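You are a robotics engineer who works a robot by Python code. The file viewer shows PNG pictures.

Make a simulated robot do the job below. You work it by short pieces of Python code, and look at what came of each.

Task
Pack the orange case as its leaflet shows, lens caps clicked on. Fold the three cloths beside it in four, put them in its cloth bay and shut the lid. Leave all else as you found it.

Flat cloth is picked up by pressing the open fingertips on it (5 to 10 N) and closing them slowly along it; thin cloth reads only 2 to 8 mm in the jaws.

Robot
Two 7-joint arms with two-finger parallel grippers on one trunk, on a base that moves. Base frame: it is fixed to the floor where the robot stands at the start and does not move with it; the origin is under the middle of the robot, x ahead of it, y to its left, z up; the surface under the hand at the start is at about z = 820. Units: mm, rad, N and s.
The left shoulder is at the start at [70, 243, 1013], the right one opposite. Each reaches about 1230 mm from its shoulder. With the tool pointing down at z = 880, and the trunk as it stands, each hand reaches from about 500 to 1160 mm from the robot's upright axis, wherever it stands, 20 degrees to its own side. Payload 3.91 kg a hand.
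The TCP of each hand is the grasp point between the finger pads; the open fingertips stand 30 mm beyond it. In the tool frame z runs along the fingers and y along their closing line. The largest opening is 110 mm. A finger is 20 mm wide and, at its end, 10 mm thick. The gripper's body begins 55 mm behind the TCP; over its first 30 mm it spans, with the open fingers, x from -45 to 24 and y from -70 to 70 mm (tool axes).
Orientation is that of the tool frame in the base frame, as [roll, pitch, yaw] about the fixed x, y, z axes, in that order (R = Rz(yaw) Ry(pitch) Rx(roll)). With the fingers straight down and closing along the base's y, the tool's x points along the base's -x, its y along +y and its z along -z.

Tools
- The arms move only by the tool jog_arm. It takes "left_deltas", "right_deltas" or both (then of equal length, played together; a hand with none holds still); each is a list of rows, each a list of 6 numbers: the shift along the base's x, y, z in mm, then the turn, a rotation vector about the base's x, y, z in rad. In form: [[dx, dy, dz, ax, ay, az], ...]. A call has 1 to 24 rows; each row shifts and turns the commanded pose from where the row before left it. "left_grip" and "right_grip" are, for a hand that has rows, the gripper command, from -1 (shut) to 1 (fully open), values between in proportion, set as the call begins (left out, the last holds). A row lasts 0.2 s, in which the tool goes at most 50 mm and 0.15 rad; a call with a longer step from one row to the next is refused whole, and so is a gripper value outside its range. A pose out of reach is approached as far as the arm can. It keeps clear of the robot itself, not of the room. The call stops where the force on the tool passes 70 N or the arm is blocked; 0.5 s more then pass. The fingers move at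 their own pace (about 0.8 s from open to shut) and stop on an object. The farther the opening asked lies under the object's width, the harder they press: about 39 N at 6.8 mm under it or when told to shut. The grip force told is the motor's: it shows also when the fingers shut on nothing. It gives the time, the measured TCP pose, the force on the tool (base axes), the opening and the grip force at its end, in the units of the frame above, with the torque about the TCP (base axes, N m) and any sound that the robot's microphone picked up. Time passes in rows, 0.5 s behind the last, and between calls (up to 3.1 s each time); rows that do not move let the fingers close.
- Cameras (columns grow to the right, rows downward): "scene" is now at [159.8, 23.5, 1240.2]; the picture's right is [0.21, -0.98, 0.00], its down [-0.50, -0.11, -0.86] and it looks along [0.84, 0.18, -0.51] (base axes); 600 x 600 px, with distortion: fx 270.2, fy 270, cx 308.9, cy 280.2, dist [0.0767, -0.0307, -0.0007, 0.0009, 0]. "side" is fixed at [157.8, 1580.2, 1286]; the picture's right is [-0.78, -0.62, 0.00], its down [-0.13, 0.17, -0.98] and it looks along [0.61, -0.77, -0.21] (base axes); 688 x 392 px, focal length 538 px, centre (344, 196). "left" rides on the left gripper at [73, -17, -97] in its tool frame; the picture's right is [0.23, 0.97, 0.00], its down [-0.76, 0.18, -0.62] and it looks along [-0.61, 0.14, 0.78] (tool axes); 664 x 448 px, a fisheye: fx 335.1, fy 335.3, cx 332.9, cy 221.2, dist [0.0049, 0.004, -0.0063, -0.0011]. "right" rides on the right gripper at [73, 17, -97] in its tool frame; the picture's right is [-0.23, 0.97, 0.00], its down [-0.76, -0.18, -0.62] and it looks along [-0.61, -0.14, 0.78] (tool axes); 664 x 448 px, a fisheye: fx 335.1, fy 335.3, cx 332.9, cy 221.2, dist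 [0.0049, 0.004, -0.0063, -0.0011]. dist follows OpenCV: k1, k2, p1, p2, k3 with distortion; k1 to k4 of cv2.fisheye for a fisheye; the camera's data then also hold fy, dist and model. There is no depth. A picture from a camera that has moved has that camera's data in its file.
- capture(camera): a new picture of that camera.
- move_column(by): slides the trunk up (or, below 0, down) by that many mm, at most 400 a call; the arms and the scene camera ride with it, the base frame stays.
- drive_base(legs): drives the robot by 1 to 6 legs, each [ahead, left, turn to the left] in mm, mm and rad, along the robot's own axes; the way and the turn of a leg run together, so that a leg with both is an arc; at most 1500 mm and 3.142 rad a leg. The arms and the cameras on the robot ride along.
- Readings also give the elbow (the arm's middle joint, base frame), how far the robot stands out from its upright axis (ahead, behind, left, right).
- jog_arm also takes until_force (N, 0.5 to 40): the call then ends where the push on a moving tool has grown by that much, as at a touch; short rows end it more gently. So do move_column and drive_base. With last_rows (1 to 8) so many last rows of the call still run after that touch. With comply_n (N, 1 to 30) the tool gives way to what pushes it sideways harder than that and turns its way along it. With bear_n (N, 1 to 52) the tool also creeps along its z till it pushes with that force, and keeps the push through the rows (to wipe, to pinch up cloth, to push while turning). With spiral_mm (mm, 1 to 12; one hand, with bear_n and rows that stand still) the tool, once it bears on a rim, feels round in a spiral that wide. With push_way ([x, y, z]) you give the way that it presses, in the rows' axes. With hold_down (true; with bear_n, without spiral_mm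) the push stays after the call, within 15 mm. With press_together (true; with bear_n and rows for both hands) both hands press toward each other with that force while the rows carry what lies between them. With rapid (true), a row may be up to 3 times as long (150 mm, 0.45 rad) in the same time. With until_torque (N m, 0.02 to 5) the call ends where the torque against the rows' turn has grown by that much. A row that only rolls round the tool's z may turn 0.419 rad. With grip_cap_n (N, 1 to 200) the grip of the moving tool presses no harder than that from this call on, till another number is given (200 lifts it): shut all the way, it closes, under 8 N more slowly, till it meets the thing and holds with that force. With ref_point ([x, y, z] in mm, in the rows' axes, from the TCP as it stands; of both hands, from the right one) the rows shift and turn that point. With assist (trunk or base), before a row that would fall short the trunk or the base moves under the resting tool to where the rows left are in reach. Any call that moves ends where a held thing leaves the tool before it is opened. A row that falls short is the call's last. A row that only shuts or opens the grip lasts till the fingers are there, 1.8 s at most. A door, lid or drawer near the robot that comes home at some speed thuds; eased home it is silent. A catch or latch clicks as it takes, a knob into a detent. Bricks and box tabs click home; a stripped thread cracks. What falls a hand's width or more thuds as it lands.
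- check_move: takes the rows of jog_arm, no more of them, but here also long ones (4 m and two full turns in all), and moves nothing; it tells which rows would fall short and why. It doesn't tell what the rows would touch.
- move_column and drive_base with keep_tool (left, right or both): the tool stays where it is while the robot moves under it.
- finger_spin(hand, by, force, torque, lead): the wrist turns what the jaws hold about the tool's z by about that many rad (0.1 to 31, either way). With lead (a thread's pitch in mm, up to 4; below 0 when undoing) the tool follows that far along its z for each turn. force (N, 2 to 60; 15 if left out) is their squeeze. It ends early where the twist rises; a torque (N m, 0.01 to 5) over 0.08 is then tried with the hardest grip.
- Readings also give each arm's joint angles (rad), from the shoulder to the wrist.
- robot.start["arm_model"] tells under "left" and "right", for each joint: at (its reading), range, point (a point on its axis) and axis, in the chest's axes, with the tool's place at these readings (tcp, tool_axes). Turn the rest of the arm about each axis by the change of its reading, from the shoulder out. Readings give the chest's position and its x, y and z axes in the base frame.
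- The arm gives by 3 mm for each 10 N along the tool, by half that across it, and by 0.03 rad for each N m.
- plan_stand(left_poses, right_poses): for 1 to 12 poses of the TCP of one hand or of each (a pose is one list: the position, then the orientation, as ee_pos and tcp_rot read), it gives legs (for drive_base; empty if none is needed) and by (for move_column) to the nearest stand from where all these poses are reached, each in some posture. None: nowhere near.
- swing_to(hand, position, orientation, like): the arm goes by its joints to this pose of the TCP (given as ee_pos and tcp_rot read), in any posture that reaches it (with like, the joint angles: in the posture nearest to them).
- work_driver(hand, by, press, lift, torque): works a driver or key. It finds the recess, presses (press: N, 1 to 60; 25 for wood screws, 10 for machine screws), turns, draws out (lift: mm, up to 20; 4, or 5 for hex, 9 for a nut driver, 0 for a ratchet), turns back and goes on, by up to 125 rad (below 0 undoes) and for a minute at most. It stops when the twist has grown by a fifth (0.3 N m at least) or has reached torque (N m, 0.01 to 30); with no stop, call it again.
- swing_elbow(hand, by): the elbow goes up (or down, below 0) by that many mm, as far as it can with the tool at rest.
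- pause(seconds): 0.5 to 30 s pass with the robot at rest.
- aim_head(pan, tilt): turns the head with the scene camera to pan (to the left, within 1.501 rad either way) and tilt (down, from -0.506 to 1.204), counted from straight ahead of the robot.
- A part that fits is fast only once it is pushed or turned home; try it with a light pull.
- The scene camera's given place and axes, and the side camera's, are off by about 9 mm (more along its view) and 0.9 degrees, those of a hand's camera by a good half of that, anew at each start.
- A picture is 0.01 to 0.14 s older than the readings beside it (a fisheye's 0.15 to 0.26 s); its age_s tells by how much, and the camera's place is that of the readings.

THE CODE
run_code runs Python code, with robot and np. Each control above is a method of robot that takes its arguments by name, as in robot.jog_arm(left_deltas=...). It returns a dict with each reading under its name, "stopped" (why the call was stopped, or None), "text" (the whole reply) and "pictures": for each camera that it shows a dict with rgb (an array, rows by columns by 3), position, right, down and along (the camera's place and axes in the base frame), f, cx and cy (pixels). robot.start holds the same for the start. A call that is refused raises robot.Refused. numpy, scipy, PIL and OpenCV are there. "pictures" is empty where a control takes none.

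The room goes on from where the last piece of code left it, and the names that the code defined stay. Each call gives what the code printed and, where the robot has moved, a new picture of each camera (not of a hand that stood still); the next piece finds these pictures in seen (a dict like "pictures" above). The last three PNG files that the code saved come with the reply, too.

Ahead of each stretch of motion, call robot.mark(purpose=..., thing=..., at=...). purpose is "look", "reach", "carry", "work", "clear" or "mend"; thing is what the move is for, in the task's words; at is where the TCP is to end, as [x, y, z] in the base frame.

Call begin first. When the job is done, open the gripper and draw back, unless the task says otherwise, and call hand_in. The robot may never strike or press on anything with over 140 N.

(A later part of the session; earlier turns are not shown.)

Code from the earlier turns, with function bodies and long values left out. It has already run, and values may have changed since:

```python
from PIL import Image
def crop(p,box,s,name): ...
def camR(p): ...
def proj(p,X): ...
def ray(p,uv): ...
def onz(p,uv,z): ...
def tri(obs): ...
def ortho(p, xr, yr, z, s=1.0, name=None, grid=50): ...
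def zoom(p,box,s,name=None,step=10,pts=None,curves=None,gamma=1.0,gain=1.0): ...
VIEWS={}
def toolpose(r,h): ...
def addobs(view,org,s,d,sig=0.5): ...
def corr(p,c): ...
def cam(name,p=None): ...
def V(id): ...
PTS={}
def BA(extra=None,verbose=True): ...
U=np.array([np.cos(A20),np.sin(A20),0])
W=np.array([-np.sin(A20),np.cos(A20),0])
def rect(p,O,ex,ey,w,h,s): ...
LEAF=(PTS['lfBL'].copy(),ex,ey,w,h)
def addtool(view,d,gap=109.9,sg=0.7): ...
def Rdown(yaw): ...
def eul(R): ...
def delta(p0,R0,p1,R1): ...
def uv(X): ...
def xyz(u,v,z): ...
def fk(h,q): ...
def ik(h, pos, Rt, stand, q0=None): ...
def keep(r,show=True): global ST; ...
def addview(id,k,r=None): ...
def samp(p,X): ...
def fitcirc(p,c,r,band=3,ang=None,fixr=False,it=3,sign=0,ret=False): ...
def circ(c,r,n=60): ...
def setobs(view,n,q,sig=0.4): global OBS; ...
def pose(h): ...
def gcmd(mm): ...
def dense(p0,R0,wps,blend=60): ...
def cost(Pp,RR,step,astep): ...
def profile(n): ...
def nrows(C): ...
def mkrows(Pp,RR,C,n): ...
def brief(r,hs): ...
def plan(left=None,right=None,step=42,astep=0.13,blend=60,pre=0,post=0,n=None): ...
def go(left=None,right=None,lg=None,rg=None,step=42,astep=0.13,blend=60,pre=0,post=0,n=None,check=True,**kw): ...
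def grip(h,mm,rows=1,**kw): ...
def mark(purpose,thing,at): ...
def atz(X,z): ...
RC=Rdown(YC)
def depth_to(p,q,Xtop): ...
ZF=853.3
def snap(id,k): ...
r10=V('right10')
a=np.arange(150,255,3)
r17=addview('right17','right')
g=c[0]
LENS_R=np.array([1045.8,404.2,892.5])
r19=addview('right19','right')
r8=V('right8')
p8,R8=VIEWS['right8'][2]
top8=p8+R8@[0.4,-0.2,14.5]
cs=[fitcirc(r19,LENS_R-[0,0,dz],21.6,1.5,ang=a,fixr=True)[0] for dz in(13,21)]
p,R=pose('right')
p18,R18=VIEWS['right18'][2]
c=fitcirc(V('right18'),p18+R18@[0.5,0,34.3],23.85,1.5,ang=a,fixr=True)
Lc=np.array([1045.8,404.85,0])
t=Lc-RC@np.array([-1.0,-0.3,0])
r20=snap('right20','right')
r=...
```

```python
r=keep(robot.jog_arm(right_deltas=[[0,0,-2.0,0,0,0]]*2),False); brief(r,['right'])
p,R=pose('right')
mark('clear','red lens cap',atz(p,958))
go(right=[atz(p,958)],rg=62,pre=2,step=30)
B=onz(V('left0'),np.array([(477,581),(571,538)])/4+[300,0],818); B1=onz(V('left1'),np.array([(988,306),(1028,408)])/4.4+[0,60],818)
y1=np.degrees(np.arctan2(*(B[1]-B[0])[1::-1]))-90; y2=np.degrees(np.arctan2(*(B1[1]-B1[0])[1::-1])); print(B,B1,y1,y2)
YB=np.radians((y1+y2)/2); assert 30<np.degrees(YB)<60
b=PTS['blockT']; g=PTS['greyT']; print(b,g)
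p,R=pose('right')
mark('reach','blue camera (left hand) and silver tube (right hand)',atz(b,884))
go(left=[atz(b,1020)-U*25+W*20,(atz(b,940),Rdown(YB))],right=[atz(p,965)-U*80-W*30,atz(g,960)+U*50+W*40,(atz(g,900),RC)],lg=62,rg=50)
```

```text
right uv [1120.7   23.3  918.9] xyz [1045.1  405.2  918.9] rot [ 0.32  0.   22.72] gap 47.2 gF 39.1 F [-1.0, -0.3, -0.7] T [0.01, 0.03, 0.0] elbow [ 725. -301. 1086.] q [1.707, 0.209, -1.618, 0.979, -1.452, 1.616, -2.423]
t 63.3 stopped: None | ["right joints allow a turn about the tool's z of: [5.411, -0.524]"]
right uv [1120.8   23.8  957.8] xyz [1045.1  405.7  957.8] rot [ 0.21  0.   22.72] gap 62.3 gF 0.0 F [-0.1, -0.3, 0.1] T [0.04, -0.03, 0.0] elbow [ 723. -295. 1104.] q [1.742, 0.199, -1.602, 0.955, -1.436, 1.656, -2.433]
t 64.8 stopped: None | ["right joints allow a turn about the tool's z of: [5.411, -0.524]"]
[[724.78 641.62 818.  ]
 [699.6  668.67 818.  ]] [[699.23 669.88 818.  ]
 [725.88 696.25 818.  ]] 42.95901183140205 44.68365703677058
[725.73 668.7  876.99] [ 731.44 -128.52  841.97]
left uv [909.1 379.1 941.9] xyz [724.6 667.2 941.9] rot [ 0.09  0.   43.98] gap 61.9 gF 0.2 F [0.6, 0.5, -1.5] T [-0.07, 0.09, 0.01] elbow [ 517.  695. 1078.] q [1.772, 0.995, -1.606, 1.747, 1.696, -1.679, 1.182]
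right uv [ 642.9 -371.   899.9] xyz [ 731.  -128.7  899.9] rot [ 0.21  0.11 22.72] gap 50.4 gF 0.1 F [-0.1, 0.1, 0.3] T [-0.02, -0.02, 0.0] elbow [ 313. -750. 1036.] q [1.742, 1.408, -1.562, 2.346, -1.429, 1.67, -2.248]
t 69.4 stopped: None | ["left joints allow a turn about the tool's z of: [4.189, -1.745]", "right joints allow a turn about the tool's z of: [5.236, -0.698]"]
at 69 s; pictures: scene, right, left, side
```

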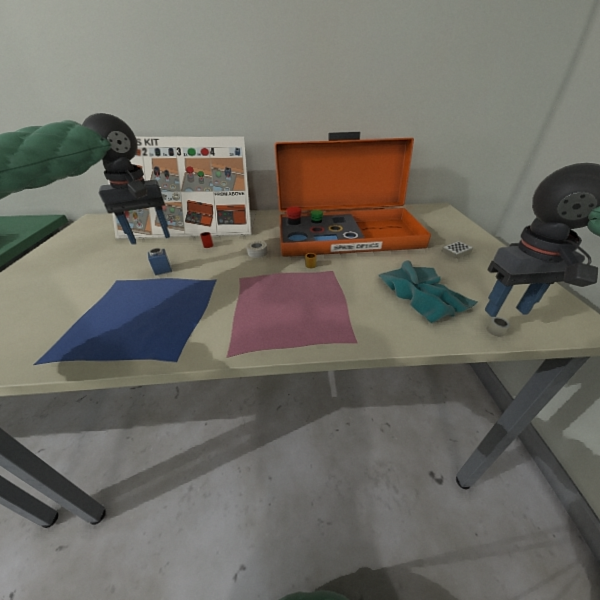

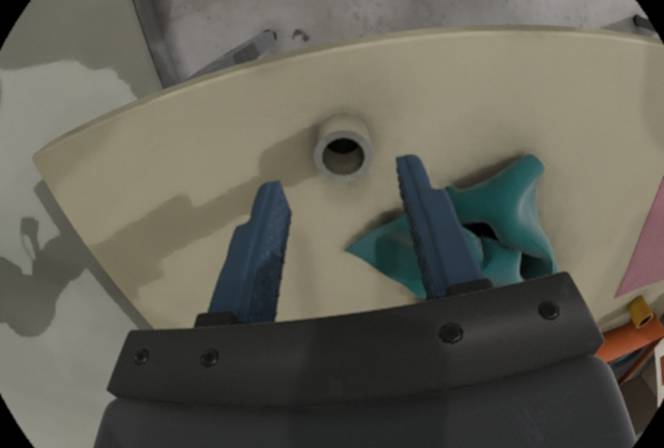

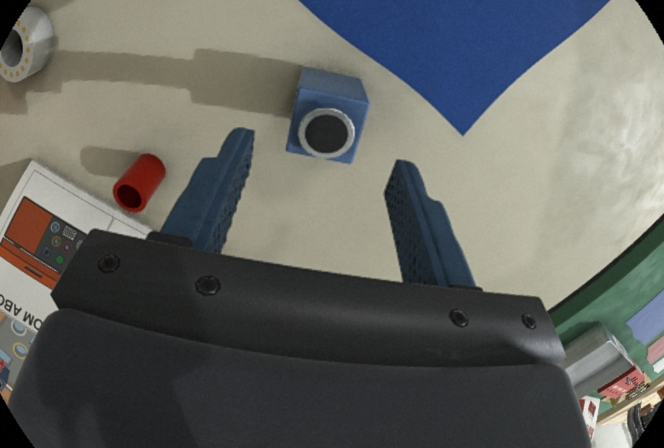

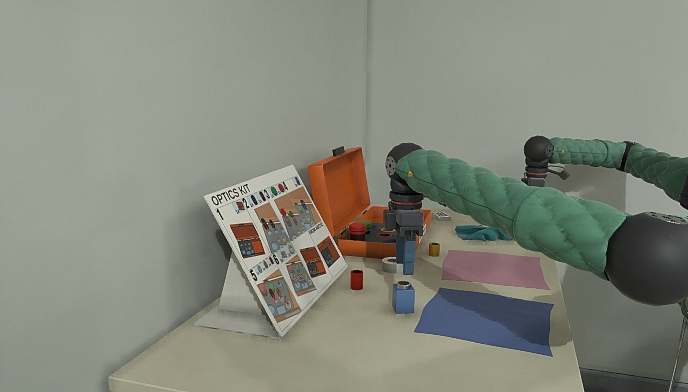

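```python
l2=addview('left2','left'); r22=addview('right22','right')
allp=np.array(list(PTS.values()))
zoom(l2,(220,50,480,210),6,'a.png',pts=proj(l2,allp),gamma=0.8)
zoom(l2,(0,0,200,300),4.4,'b.png',pts=proj(l2,allp),gamma=0.8)
a_=rect(l2,LEAF[0]+LEAF[1]*300,LEAF[1],LEAF[2],116,150,7)
b_=rect(V('right19'),LEAF[0]+LEAF[1]*300,LEAF[1],LEAF[2],116,150,7)
Image.fromarray(np.hstack([a_,b_])).save('c.png')
```

```text
at 69 s; pictures: a.png, b.png, c.png
```

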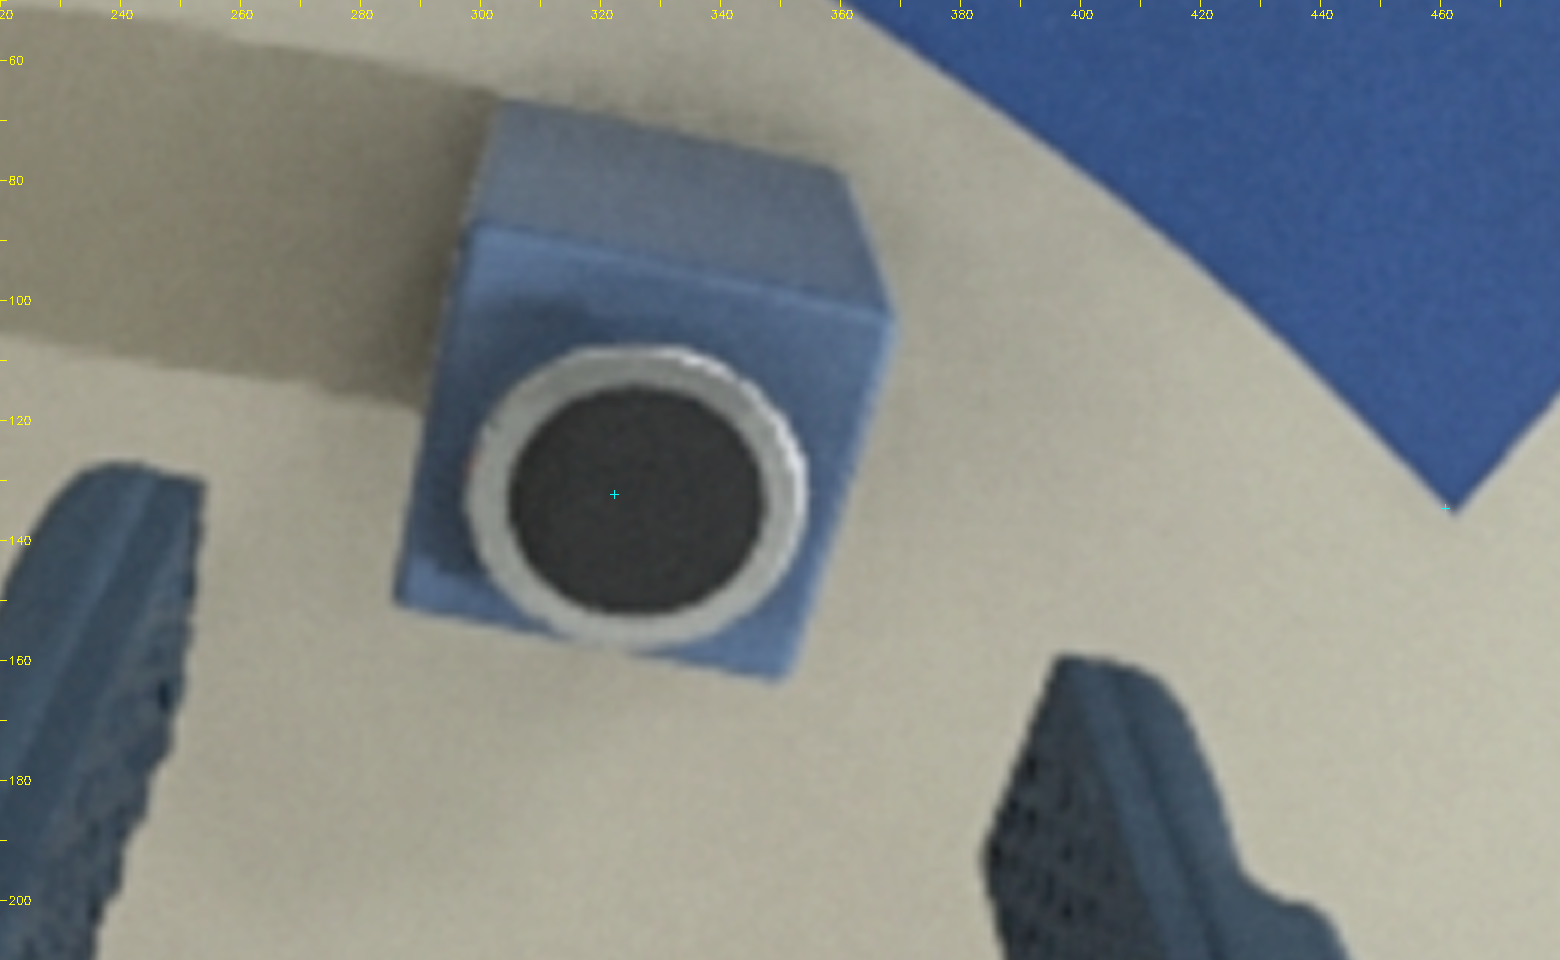

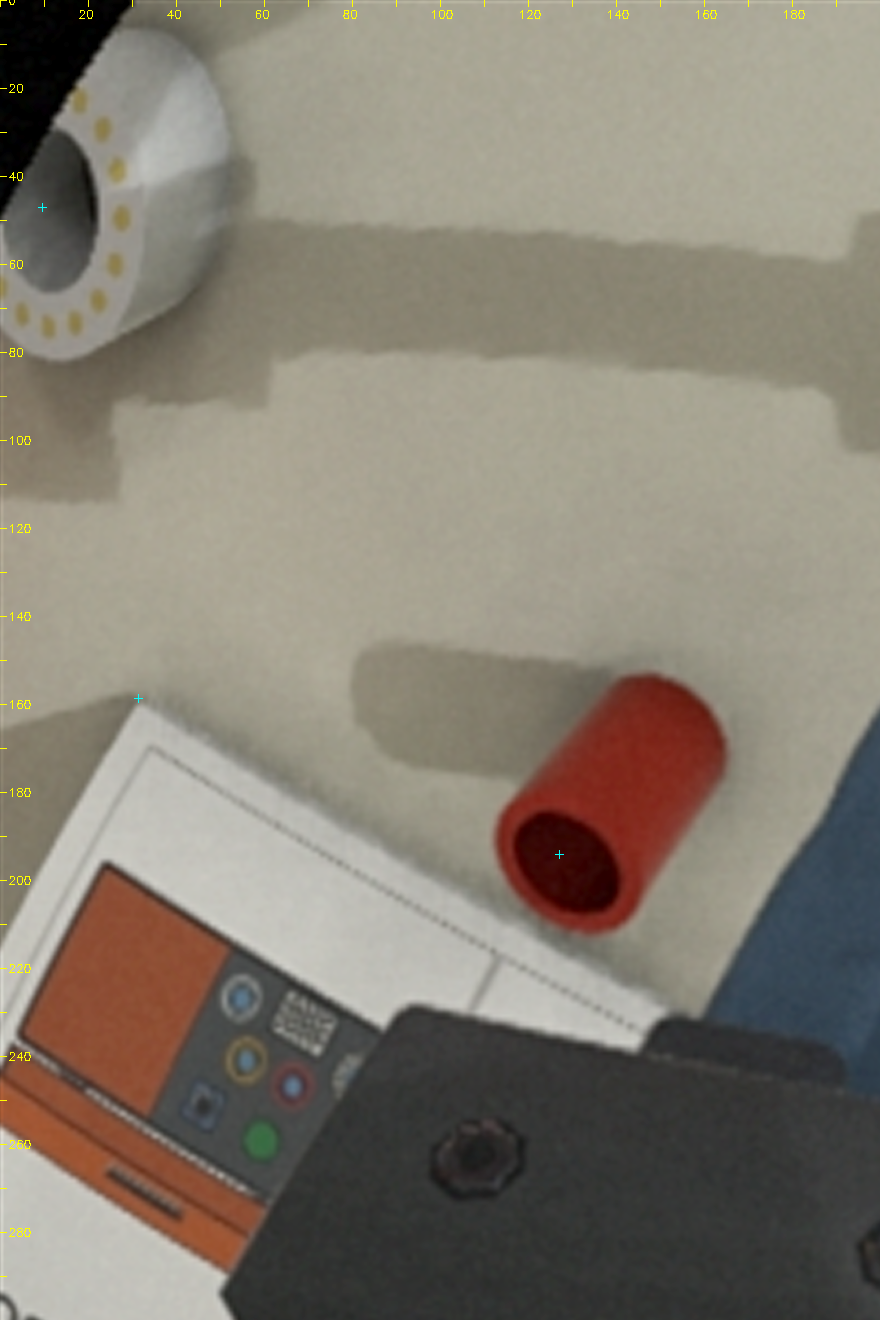

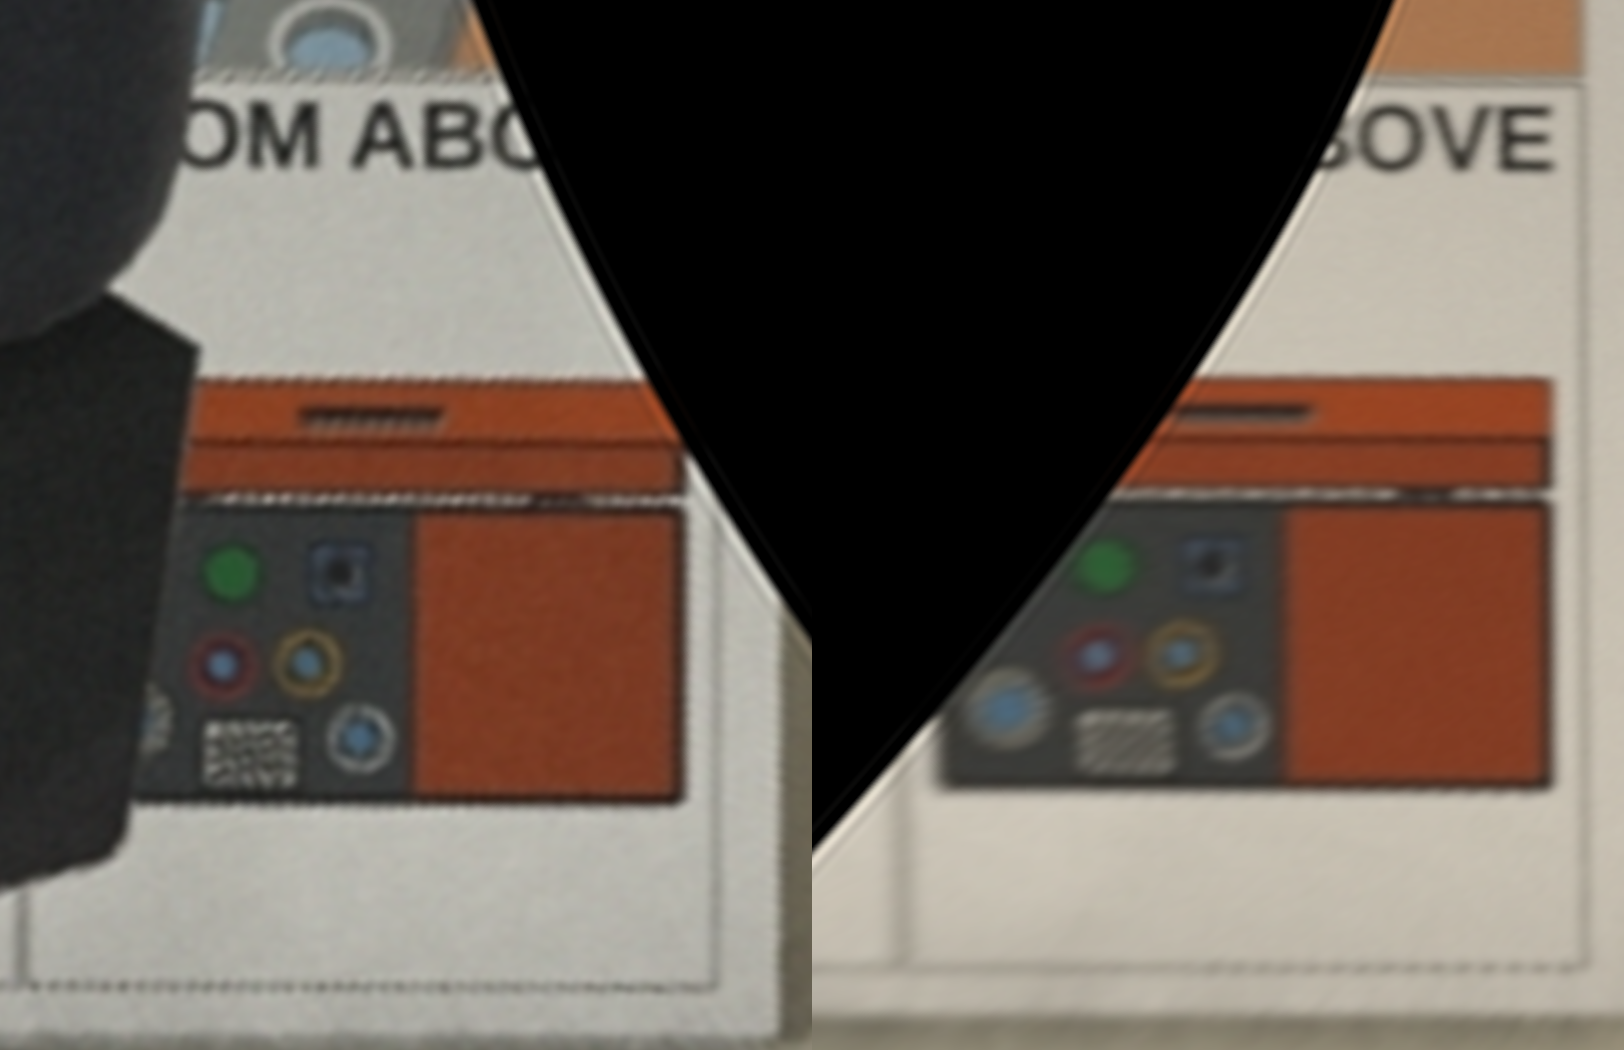

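```python
addobs('left2',(220,50),6,dict(bFL=(1454,519)),0.6)
addobs('left2',(0,0),4.4,dict(lfBR=(140,703)),0.8)
addtool('left2',{(1,-1):(220+205/6,50+481/6),(1,1):(220+1056/6,50+654/6),(-1,1):(220+979/6,50+857/6)},gap=61.9)
for v,n,r in[('left2','blockT',11.5),('left2','redT',10.4),('right22','greyT',10.4)]:
    c=fitcirc(V(v),PTS[n],r,3); print(v,n,c); setobs(v,n,proj(V(v),c[0]),0.5)
BA()
l2=V('left2')
for n in'blockT redT ringT greyT yelT hS hR hW hY bFL'.split(): print(n,PTS[n])
top=np.array([(470,221),(898,316),(787,686),(391,604)])/6+[220,50]; bot=np.array([(499,96),(846,172)])/6+[220,50]
for z in(868,870,872):
    T=onz(l2,top,z); print(z,T.mean(0),[np.linalg.norm(T[i]-T[i-1]).round(1) for i in range(4)],[(np.degrees(np.arctan2(*(T[i]-T[i-1])[1::-1]))%90).round(1) for i in range(4)],T[:2,:2].ravel())
T=onz(l2,bot,818); print(T,np.linalg.norm(T[0]-T[1]),np.degrees(np.arctan2(*(T[1]-T[0])[1::-1]))%90)
print(fitcirc(l2,PTS['blockT'],11.5,2))
```

```text
left2 blockT (array([724.65, 670.58, 876.99]), np.float64(11.49445094316148), np.float64(0.026430251269497163), np.float64(1.0))
left2 redT (array([876.16, 631.89, 858.95]), np.float64(10.712637881905843), np.float64(0.10024528397971366), np.float64(1.0))
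right22 greyT (array([ 730.26, -127.01,  841.97]), np.float64(10.709760288771598), np.float64(0.06234912002235582), np.float64(1.0))
scene [-4.2  2.8 -4.4] [-0.48 -0.26  0.4 ]
right [-1.9 -6.   0.1] [-0.08 -0.21 -0.29]
left [ 2.1  3.2 -0.6] [-0.9   0.59  0.34]
side [-6.4 -2.4 -3. ] [ 0.3   0.07 -0.26]
rms 0.4510934661969094
  res scene0 blockT [-1.2  0.4]
  res right0 tabNR [-3.2 -0.7]
  res right0 rlensT [1.3 0.5]
  res left0 blockT [1.2 0.7]
  res right7 rlensT [-0.6 -1.7]
  res right8 hR [-0.2 -1.4]
  res right8 hY [-0.7 -1. ]
  res right2 tool [-1.8  1.1]
  res left2 tool [-1.  -0.8]
  res left2 tool [-1.2 -0.8]
blockT [724.43 669.53 878.15]
redT [876.07 631.32 858.74]
ringT [882.37 467.   842.52]
greyT [ 730.33 -127.39  842.64]
yelT [859.45 294.2  849.73]
hS [1100.89  266.74  852.89]
hR [1010.87  317.81  853.69]
hW [1002.2   210.42  852.6 ]
hY [1035.2   264.11  853.53]
bFL [652.05 745.77 820.5 ]
868 [724.48 670.05 868.  ] [np.float64(39.4), np.float64(39.0), np.float64(39.8), np.float64(39.7)] [np.float64(43.4), np.float64(43.8), np.float64(44.4), np.float64(43.2)] [723.69 642.21 696.69 670.41]
870 [724.   669.33 870.  ] [np.float64(39.0), np.float64(38.6), np.float64(39.4), np.float64(39.3)] [np.float64(43.4), np.float64(43.8), np.float64(44.4), np.float64(43.2)] [723.22 641.82 696.53 669.69]
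872 [723.52 668.61 872.  ] [np.float64(38.5), np.float64(38.1), np.float64(38.9), np.float64(38.8)] [np.float64(43.4), np.float64(43.8), np.float64(44.4), np.float64(43.2)] [722.75 641.42 696.37 668.96]
[[724.34 641.86 818.  ]
 [696.87 670.28 818.  ]] 39.52202184318466 44.02128061723408
(array([724.28, 669.74, 878.15]), np.float64(11.406827884676455), np.float64(0.006445217705316253), np.float64(1.0))
at 69 s; pictures: none, as the robot has not moved
```

```python
r8=V('right8'); r19=V('right19')
ims=[]
for n in('hW','hY','hR'):
    c=fitcirc(r19,atz(PTS[n],ZF),22,2.5)[0]; q=proj(r19,c); box=(q[0]-42,q[1]-42,q[0]+42,q[1]+42)
    ims.append(zoom(r19,box,6.5,gamma=0.5,step=0,curves=[proj(r19,circ(atz(c,z),15.3)) for z in(ZF-10,ZF-20)])[:540,:540])
Image.fromarray(np.hstack(ims)).save('a.png')
r22=V('right22'); c=fitcirc(r22,PTS['greyT'],10.6,2); print(c, fitcirc(r22,c[0],14.3,1.5))
zoom(r22,(300,100,390,195),8,'b.png',curves=[proj(r22,circ(atz(c[0],817.8),14.3))])
```

```text
(array([ 729.9 , -127.07,  842.64]), np.float64(10.65787703719643), np.float64(0.09766126135351705), np.float64(1.0)) (array([ 729.85, -127.11,  842.64]), np.float64(14.886717686412991), np.float64(0.09945129030444022), np.float64(0.9777777777777777))
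at 69 s; pictures: a.png, b.png
```

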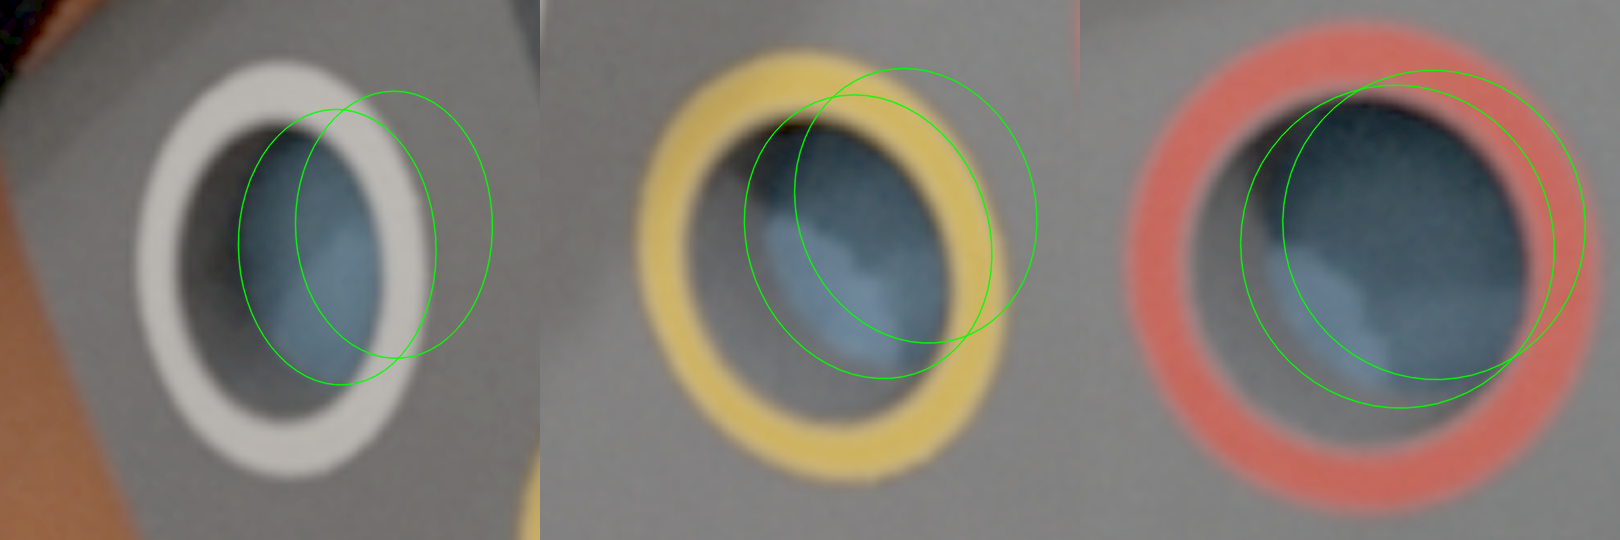

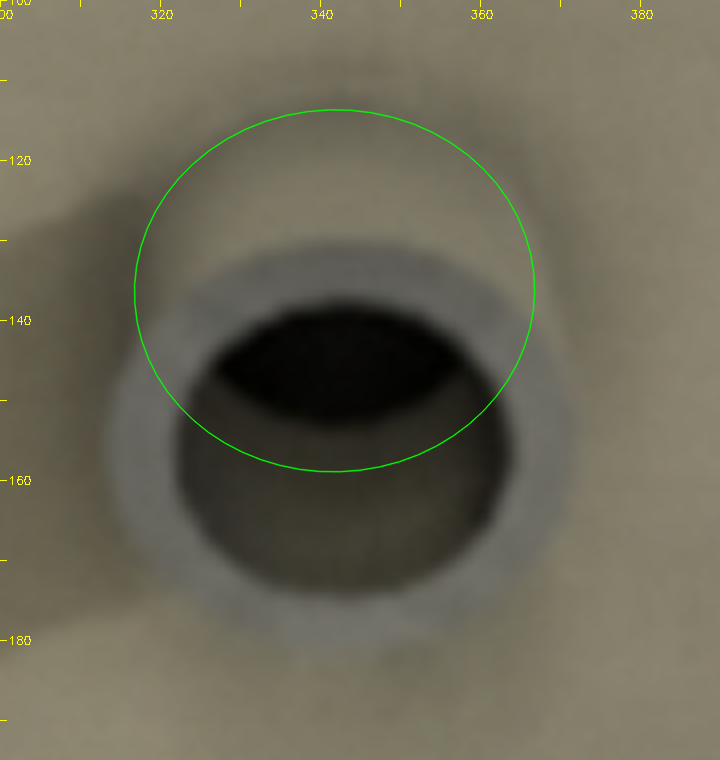

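```python
b=np.array([724.3,669.8,0]); g=np.array([729.9,-127.1,0])
go(left=[(atz(b,883),Rdown(np.radians(43.8)))],right=[(atz(g,866),RC)],step=25)
r=keep(robot.jog_arm(left_deltas=[[0]*6],right_deltas=[[0]*6],left_grip=-1,right_grip=-1,grip_cap_n=25),False); brief(r,['left','right'])
assert 37<r['left_finger_gap']<42
l3=snap('left3','left')
p,R=pose('left'); ZB=p[2]
t=PTS['hS']; YS=np.radians(22.2)
mark('carry','blue camera',atz(t,893.5))
go(left=[atz(p,985),atz(t,985)-U*40+W*20,(atz(t,938),Rdown(YS))])
```

```text
left uv [909.9 382.3 883.1] xyz [724.3 670.5 883.1] rot [ 0.21  0.11 43.58] gap 61.9 gF 0.1 F [0.9, 0.4, -1.5] T [-0.07, 0.12, 0.0] elbow [ 515.  699. 1058.] q [1.716, 1.005, -1.641, 1.761, 1.653, -1.607, 1.171]
right uv [ 643.1 -369.4  866.7] xyz [ 730.7 -127.2  866.7] rot [ 0.21  0.11 22.72] gap 50.4 gF 0.1 F [-0.1, 0.2, 0.0] T [-0.02, -0.01, 0.0] elbow [ 312. -751. 1032.] q [1.744, 1.412, -1.639, 2.356, -1.484, 1.616, -2.248]
t 70.8 stopped: None | ["left joints allow a turn about the tool's z of: [4.014, -1.745]", "right joints allow a turn about the tool's z of: [5.236, -0.698]"]
left uv [909.7 381.8 883.2] xyz [724.3 669.9 883.2] rot [ 0.21  0.   43.58] gap 39.5 gF 23.0 F [0.3, 1.0, -0.7] T [-0.13, 0.06, 0.03] elbow [ 515.  698. 1058.] q [1.716, 1.005, -1.641, 1.763, 1.651, -1.606, 1.173]
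right uv [ 642.6 -369.2  866.6] xyz [ 730.1 -127.2  866.6] rot [ 0.02  0.   22.72] gap 28.7 gF 22.8 F [-0.1, 0.6, 1.4] T [0.0, -0.03, 0.02] elbow [ 312. -750. 1032.] q [1.74, 1.412, -1.637, 2.358, -1.487, 1.62, -2.244]
t 72.3 stopped: None | ["left joints allow a turn about the tool's z of: [4.014, -1.745]", "right joints allow a turn about the tool's z of: [5.236, -0.698]"]
left uv [1125.8 -126.6  937.4] xyz [1101.2  266.1  937.4] rot [-0.09 -0.23 22.38] gap 39.5 gF 23.0 F [0.0, -0.1, -1.4] T [0.0, 0.0, 0.0] elbow [ 728.  193. 1090.] q [1.712, -0.058, -1.595, 0.691, 1.682, -1.646, 0.798]
t 76.3 stopped: None | ["left joints allow a turn about the tool's z of: [3.665, -2.269]"]
at 76 s; pictures: scene, right, left, side
```

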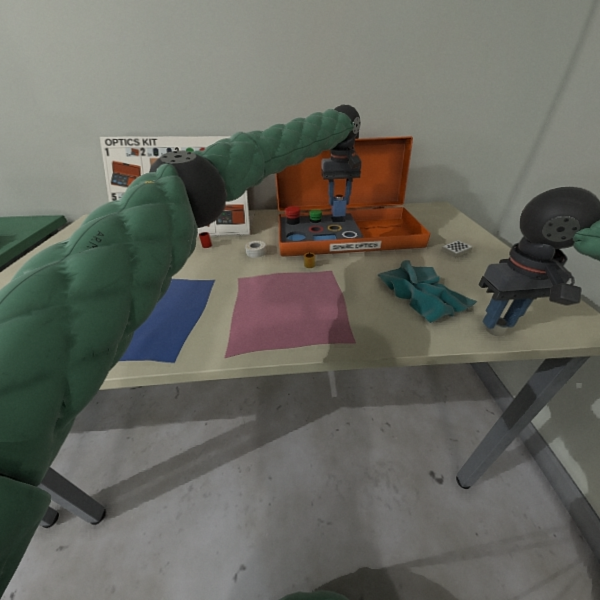

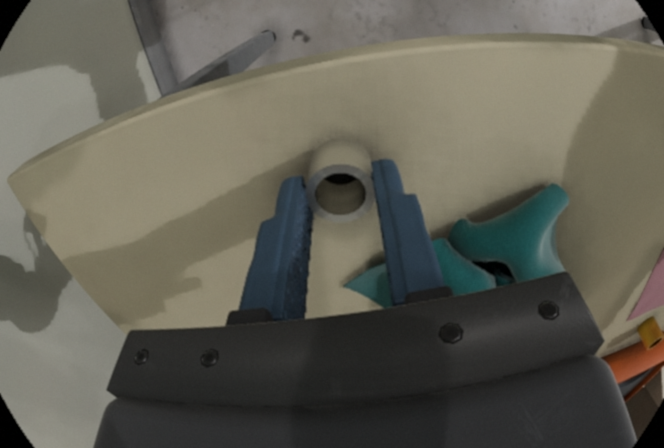

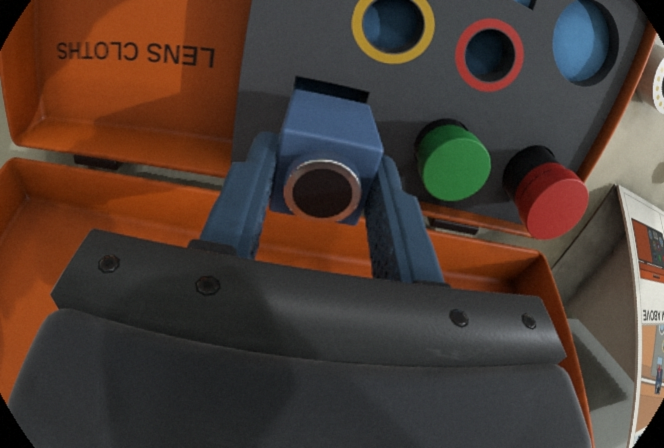

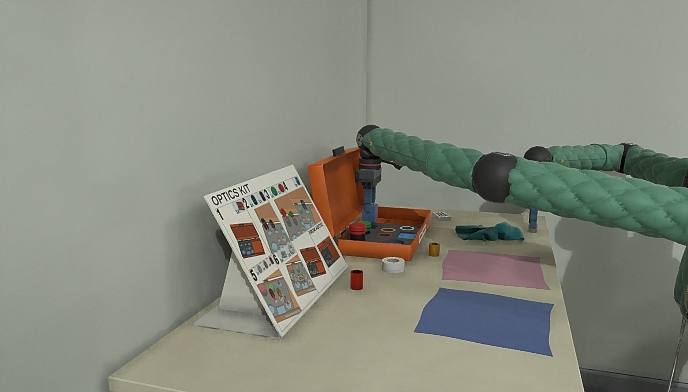

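```python
l4=addview('left4','left')
for n,r,ang in[('hR',22,None),('hY',22,np.arange(-60,110,3))]:
    c=fitcirc(l4,atz(PTS[n],ZF),r,3,ang=ang); print(n,c,PTS[n])
Image.fromarray(np.vstack([zoom(l4,(265,65,405,135),10,gamma=0.7),zoom(V('left3'),(265,65,405,135),10,gamma=0.7)])).save('a.png')
```

```text
hR (array([1010.56,  318.1 ,  853.3 ]), np.float64(22.246613209514503), np.float64(0.028449199560897753), np.float64(1.0)) [1010.87  317.81  853.69]
hY (array([1034.88,  264.06,  853.3 ]), np.float64(22.270630236560514), np.float64(0.04691262675321539), np.float64(1.0)) [1035.2   264.11  853.53]
at 76 s; pictures: a.png
```

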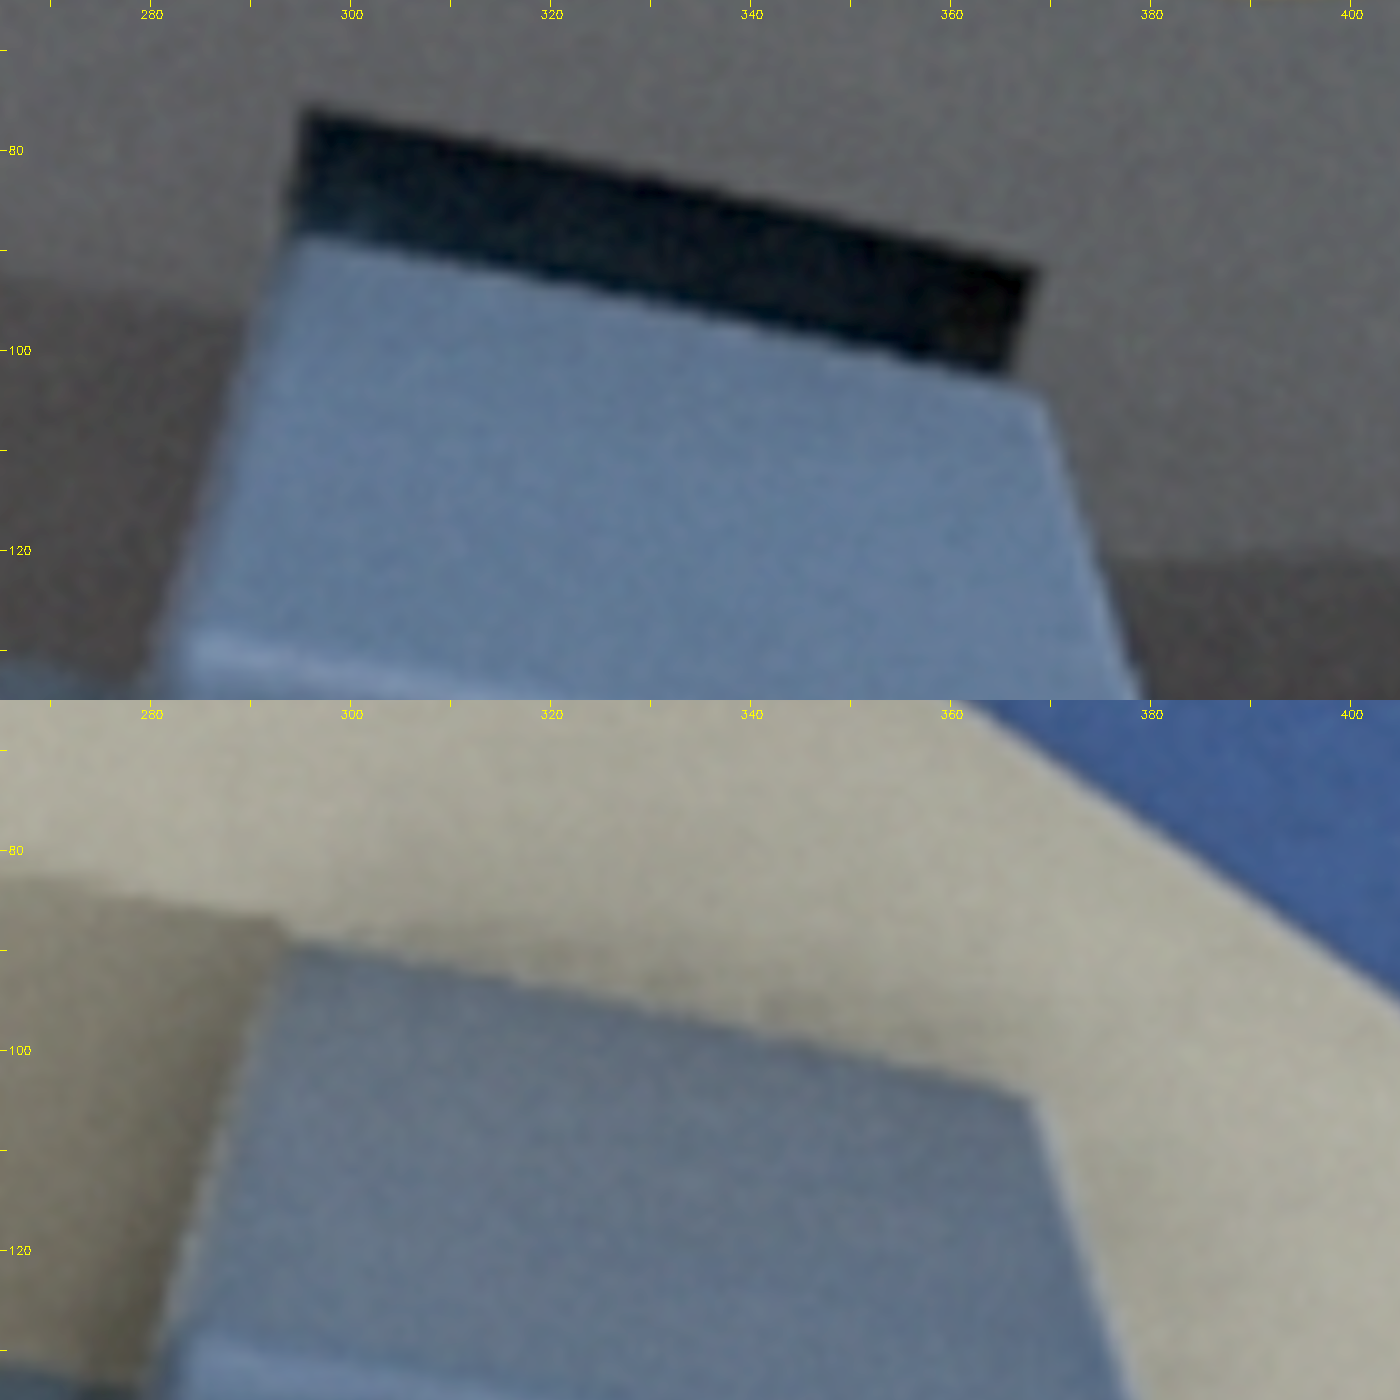

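```python
p,R=pose('left')
E=onz(l4,np.array([(303,100),(1043,268)])/10+[265,65],ZF); Bk=onz(l4,np.array([(290,232),(1046,397)])/10+[265,65],p[2]-65.2)
def edge(E,half):
    d=E[1]-E[0]; L=np.linalg.norm(d); d/=L; n=np.array([d[1],-d[0],0]); return E.mean(0)+n*half,L,np.degrees(np.arctan2(n[1],n[0]))
pc,L1,a1=edge(E,20.9); bc,L2,a2=edge(Bk,19.75); print(pc,L1,a1,bc,L2,a2,R.T@(bc-p))
off=R.T@(bc-p); Rt=Rdown(np.radians(22.4)); t=pc-Rt@off; print(t,t-p)
assert np.linalg.norm((t-p)[:2])<2.5 and abs(a1-a2)<2
go(left=[(atz(t,926),Rt),atz(t,888)],step=8,blend=4,until_force=5)
```

```text
[1100.86  266.19  853.3 ] 42.255559284170374 21.92089157941528 [1101.27  266.45  872.2 ] 39.33016813266691 22.291137719551735 [ 0.06  0.4  65.2 ]
[1101.07  265.85  918.5 ] [ -0.13  -0.25 -18.9 ]
left uv [1126.3 -127.4  895.1] xyz [1101.9  265.5  895.1] rot [ 0.09  0.4  22.38] gap 39.5 gF 22.8 F [0.1, -0.2, -0.2] T [0.0, -0.02, 0.0] elbow [ 730.  194. 1065.] q [1.665, -0.056, -1.59, 0.698, 1.651, -1.623, 0.801]
t 79.0 stopped: stopped in row 8 (left hand): the force on the tool changed by as much as was asked; the commanded pose now lies on the row's line, as far along as the tool got | ["left joints allow a turn about the tool's z of: [3.665, -2.269]", "stopped in row 8 (left hand): the force on the tool changed by as much as was asked; the commanded pose now lies on the row's line, as far along as the tool got"]
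at 79 s; pictures: scene, left, side
```

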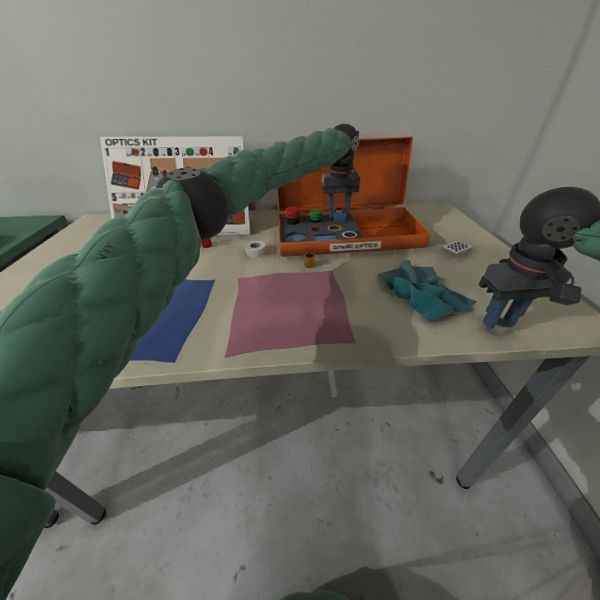

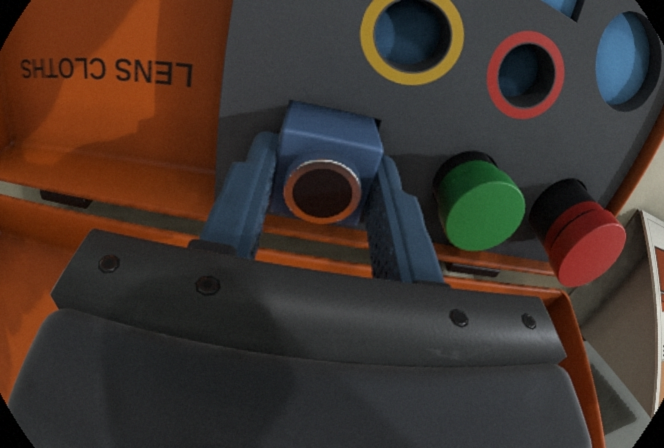

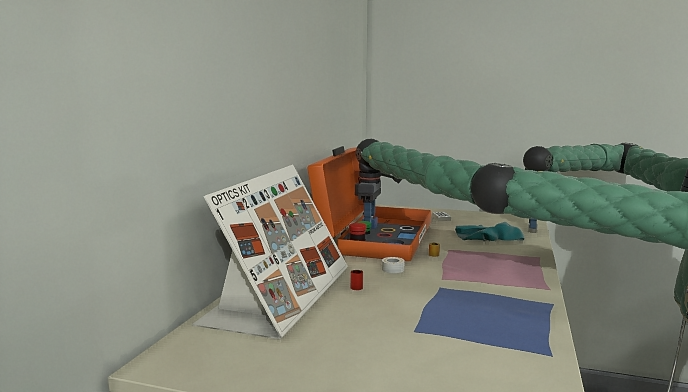

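```python
l5=addview('left5','left')
p,R=pose('left')
mark('clear','blue camera',atz(p,945))
go(left=[atz(p,945)],lg=52,pre=2,step=30)
p,R=pose('left'); pr,Rr=pose('right'); ZW=pr[2]
g=PTS['redT']; t=PTS['hW']
mark('carry','silver tube (right hand); the left hand goes to the red tube',atz(t,891))
go(left=[atz(p,965)-U*50+W*60,atz(g,965)-U*5-W*60,(atz(g,925),RC)],right=[atz(pr,950),atz(t,950)-U*40-W*25,(atz(t,925),RC)],lg=50)
```

```text
left uv [1126.7 -126.9  945.5] xyz [1102.2  266.1  945.5] rot [ 0.09  0.4  22.38] gap 52.5 gF 0.0 F [-0.1, 0.3, 0.1] T [-0.03, -0.01, 0.0] elbow [ 727.  185. 1088.] q [1.707, -0.072, -1.555, 0.66, 1.649, -1.679, 0.782]
t 80.5 stopped: None | ["left joints allow a turn about the tool's z of: [3.665, -2.269]"]
left uv [1038.9  293.5  925. ] xyz [875.9 631.1 925. ] rot [-0.38 -0.29 22.89] gap 49.3 gF 0.1 F [0.1, 0.1, -0.3] T [-0.01, 0.01, -0.01] elbow [ 624.  589. 1072.] q [1.705, 0.719, -1.571, 1.419, 1.651, -1.656, 0.759]
right uv [1013.8 -145.1  924. ] xyz [1002.3  210.4  924. ] rot [-0.09  0.   22.72] gap 28.7 gF 23.0 F [-0.2, -0.3, 0.0] T [0.04, -0.03, 0.0] elbow [ 652. -502. 1088.] q [1.731, 0.607, -1.609, 1.48, -1.454, 1.63, -2.32]
t 84.4 stopped: None | ["left joints allow a turn about the tool's z of: [3.665, -2.269]", "right joints allow a turn about the tool's z of: [5.411, -0.524]"]
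at 84 s; pictures: scene, right, left, side
```

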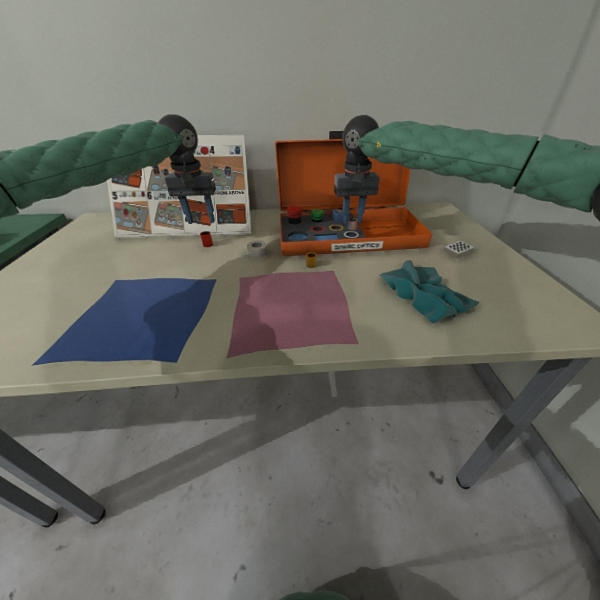

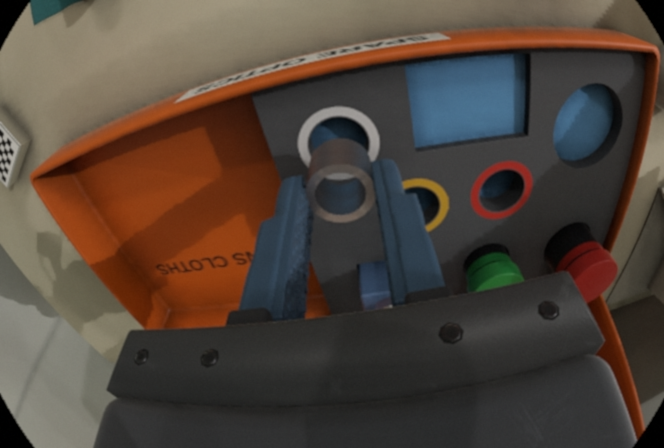

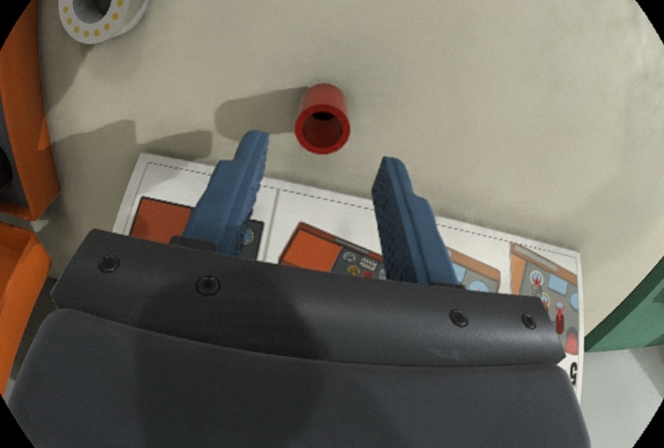

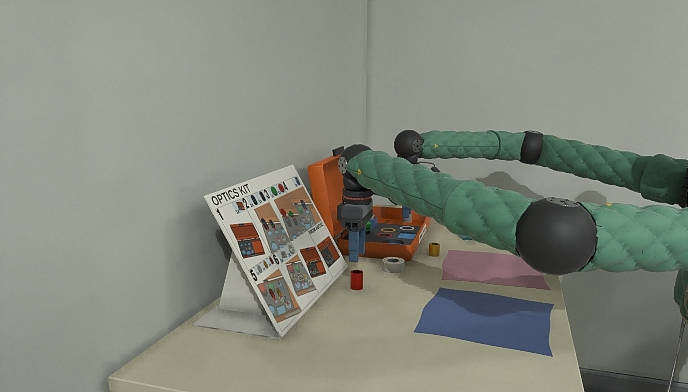

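```python
r23=addview('right23','right'); l6=addview('left6','left')
cw=fitcirc(r23,atz(PTS['hW'],ZF),22.1,2,ang=np.arange(110,295,3)); print(cw)
print('hR',fitcirc(r23,atz(PTS['hR'],ZF),22.1,2))
p,R=pose('right')
c=fitcirc(r23,p+R@[0,0,24],14.5,1.5,ang=np.arange(-40,85,3),fixr=True); print('tube top',R.T@(c[0]-p),c[1:])
c=fitcirc(r23,p+R@[0,0,24],10.6,1.5); print('tube top inner',R.T@(c[0]-p),c[1:])
c=fitcirc(r23,p+R@[0,0,48.8],14.4,1.5,ang=a,fixr=True); print('tube bottom',R.T@(c[0]-p),c[1:])
cr=fitcirc(l6,PTS['redT'],14.4,2,ang=np.arange(-70,115,3)); print('red',cr, fitcirc(l6,PTS['redT'],10.6,2),fitcirc(l6,atz(PTS['redT'],817.8),14.4,2,ang=a,fixr=True))
zoom(r23,(390,20,664,230),5.5,'a.png',gamma=0.7)
zoom(r23,(280,90,400,235),7,'b.png',gamma=0.7,curves=[proj(r23,circ(cw[0],cw[1])),proj(r23,circ(c[0],c[1]))])
```

```text
(array([1001.17,  209.38,  853.3 ]), np.float64(22.207793425627703), np.float64(0.0007810728309891601), np.float64(1.0))
hR (array([1010.94,  317.36,  853.3 ]), np.float64(22.297433905020554), np.float64(0.09541093208937745), np.float64(1.0))
tube top [-0.31 -0.21 24.  ] (14.5, np.float64(0.09008223866686116), np.float64(0.9761904761904762))
tube top inner [ 0.34 -0.23 24.  ] (np.float64(10.774975272293771), np.float64(0.09705137700658639), np.float64(0.9666666666666667))
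tube bottom [ 1.03  0.13 48.8 ] (14.4, np.float64(0.08328944825965046), np.float64(1.0))
red (array([876.91, 630.64, 858.74]), np.float64(14.774131581659917), np.float64(0.09656581988260715), np.float64(1.0)) (array([876.94, 630.67, 858.74]), np.float64(10.773641590132321), np.float64(0.09587004439675706), np.float64(1.0)) (array([876.79, 630.66, 817.8 ]), 14.4, np.float64(0.09030971165843305), np.float64(1.0))
at 84 s; pictures: a.png, b.png
```

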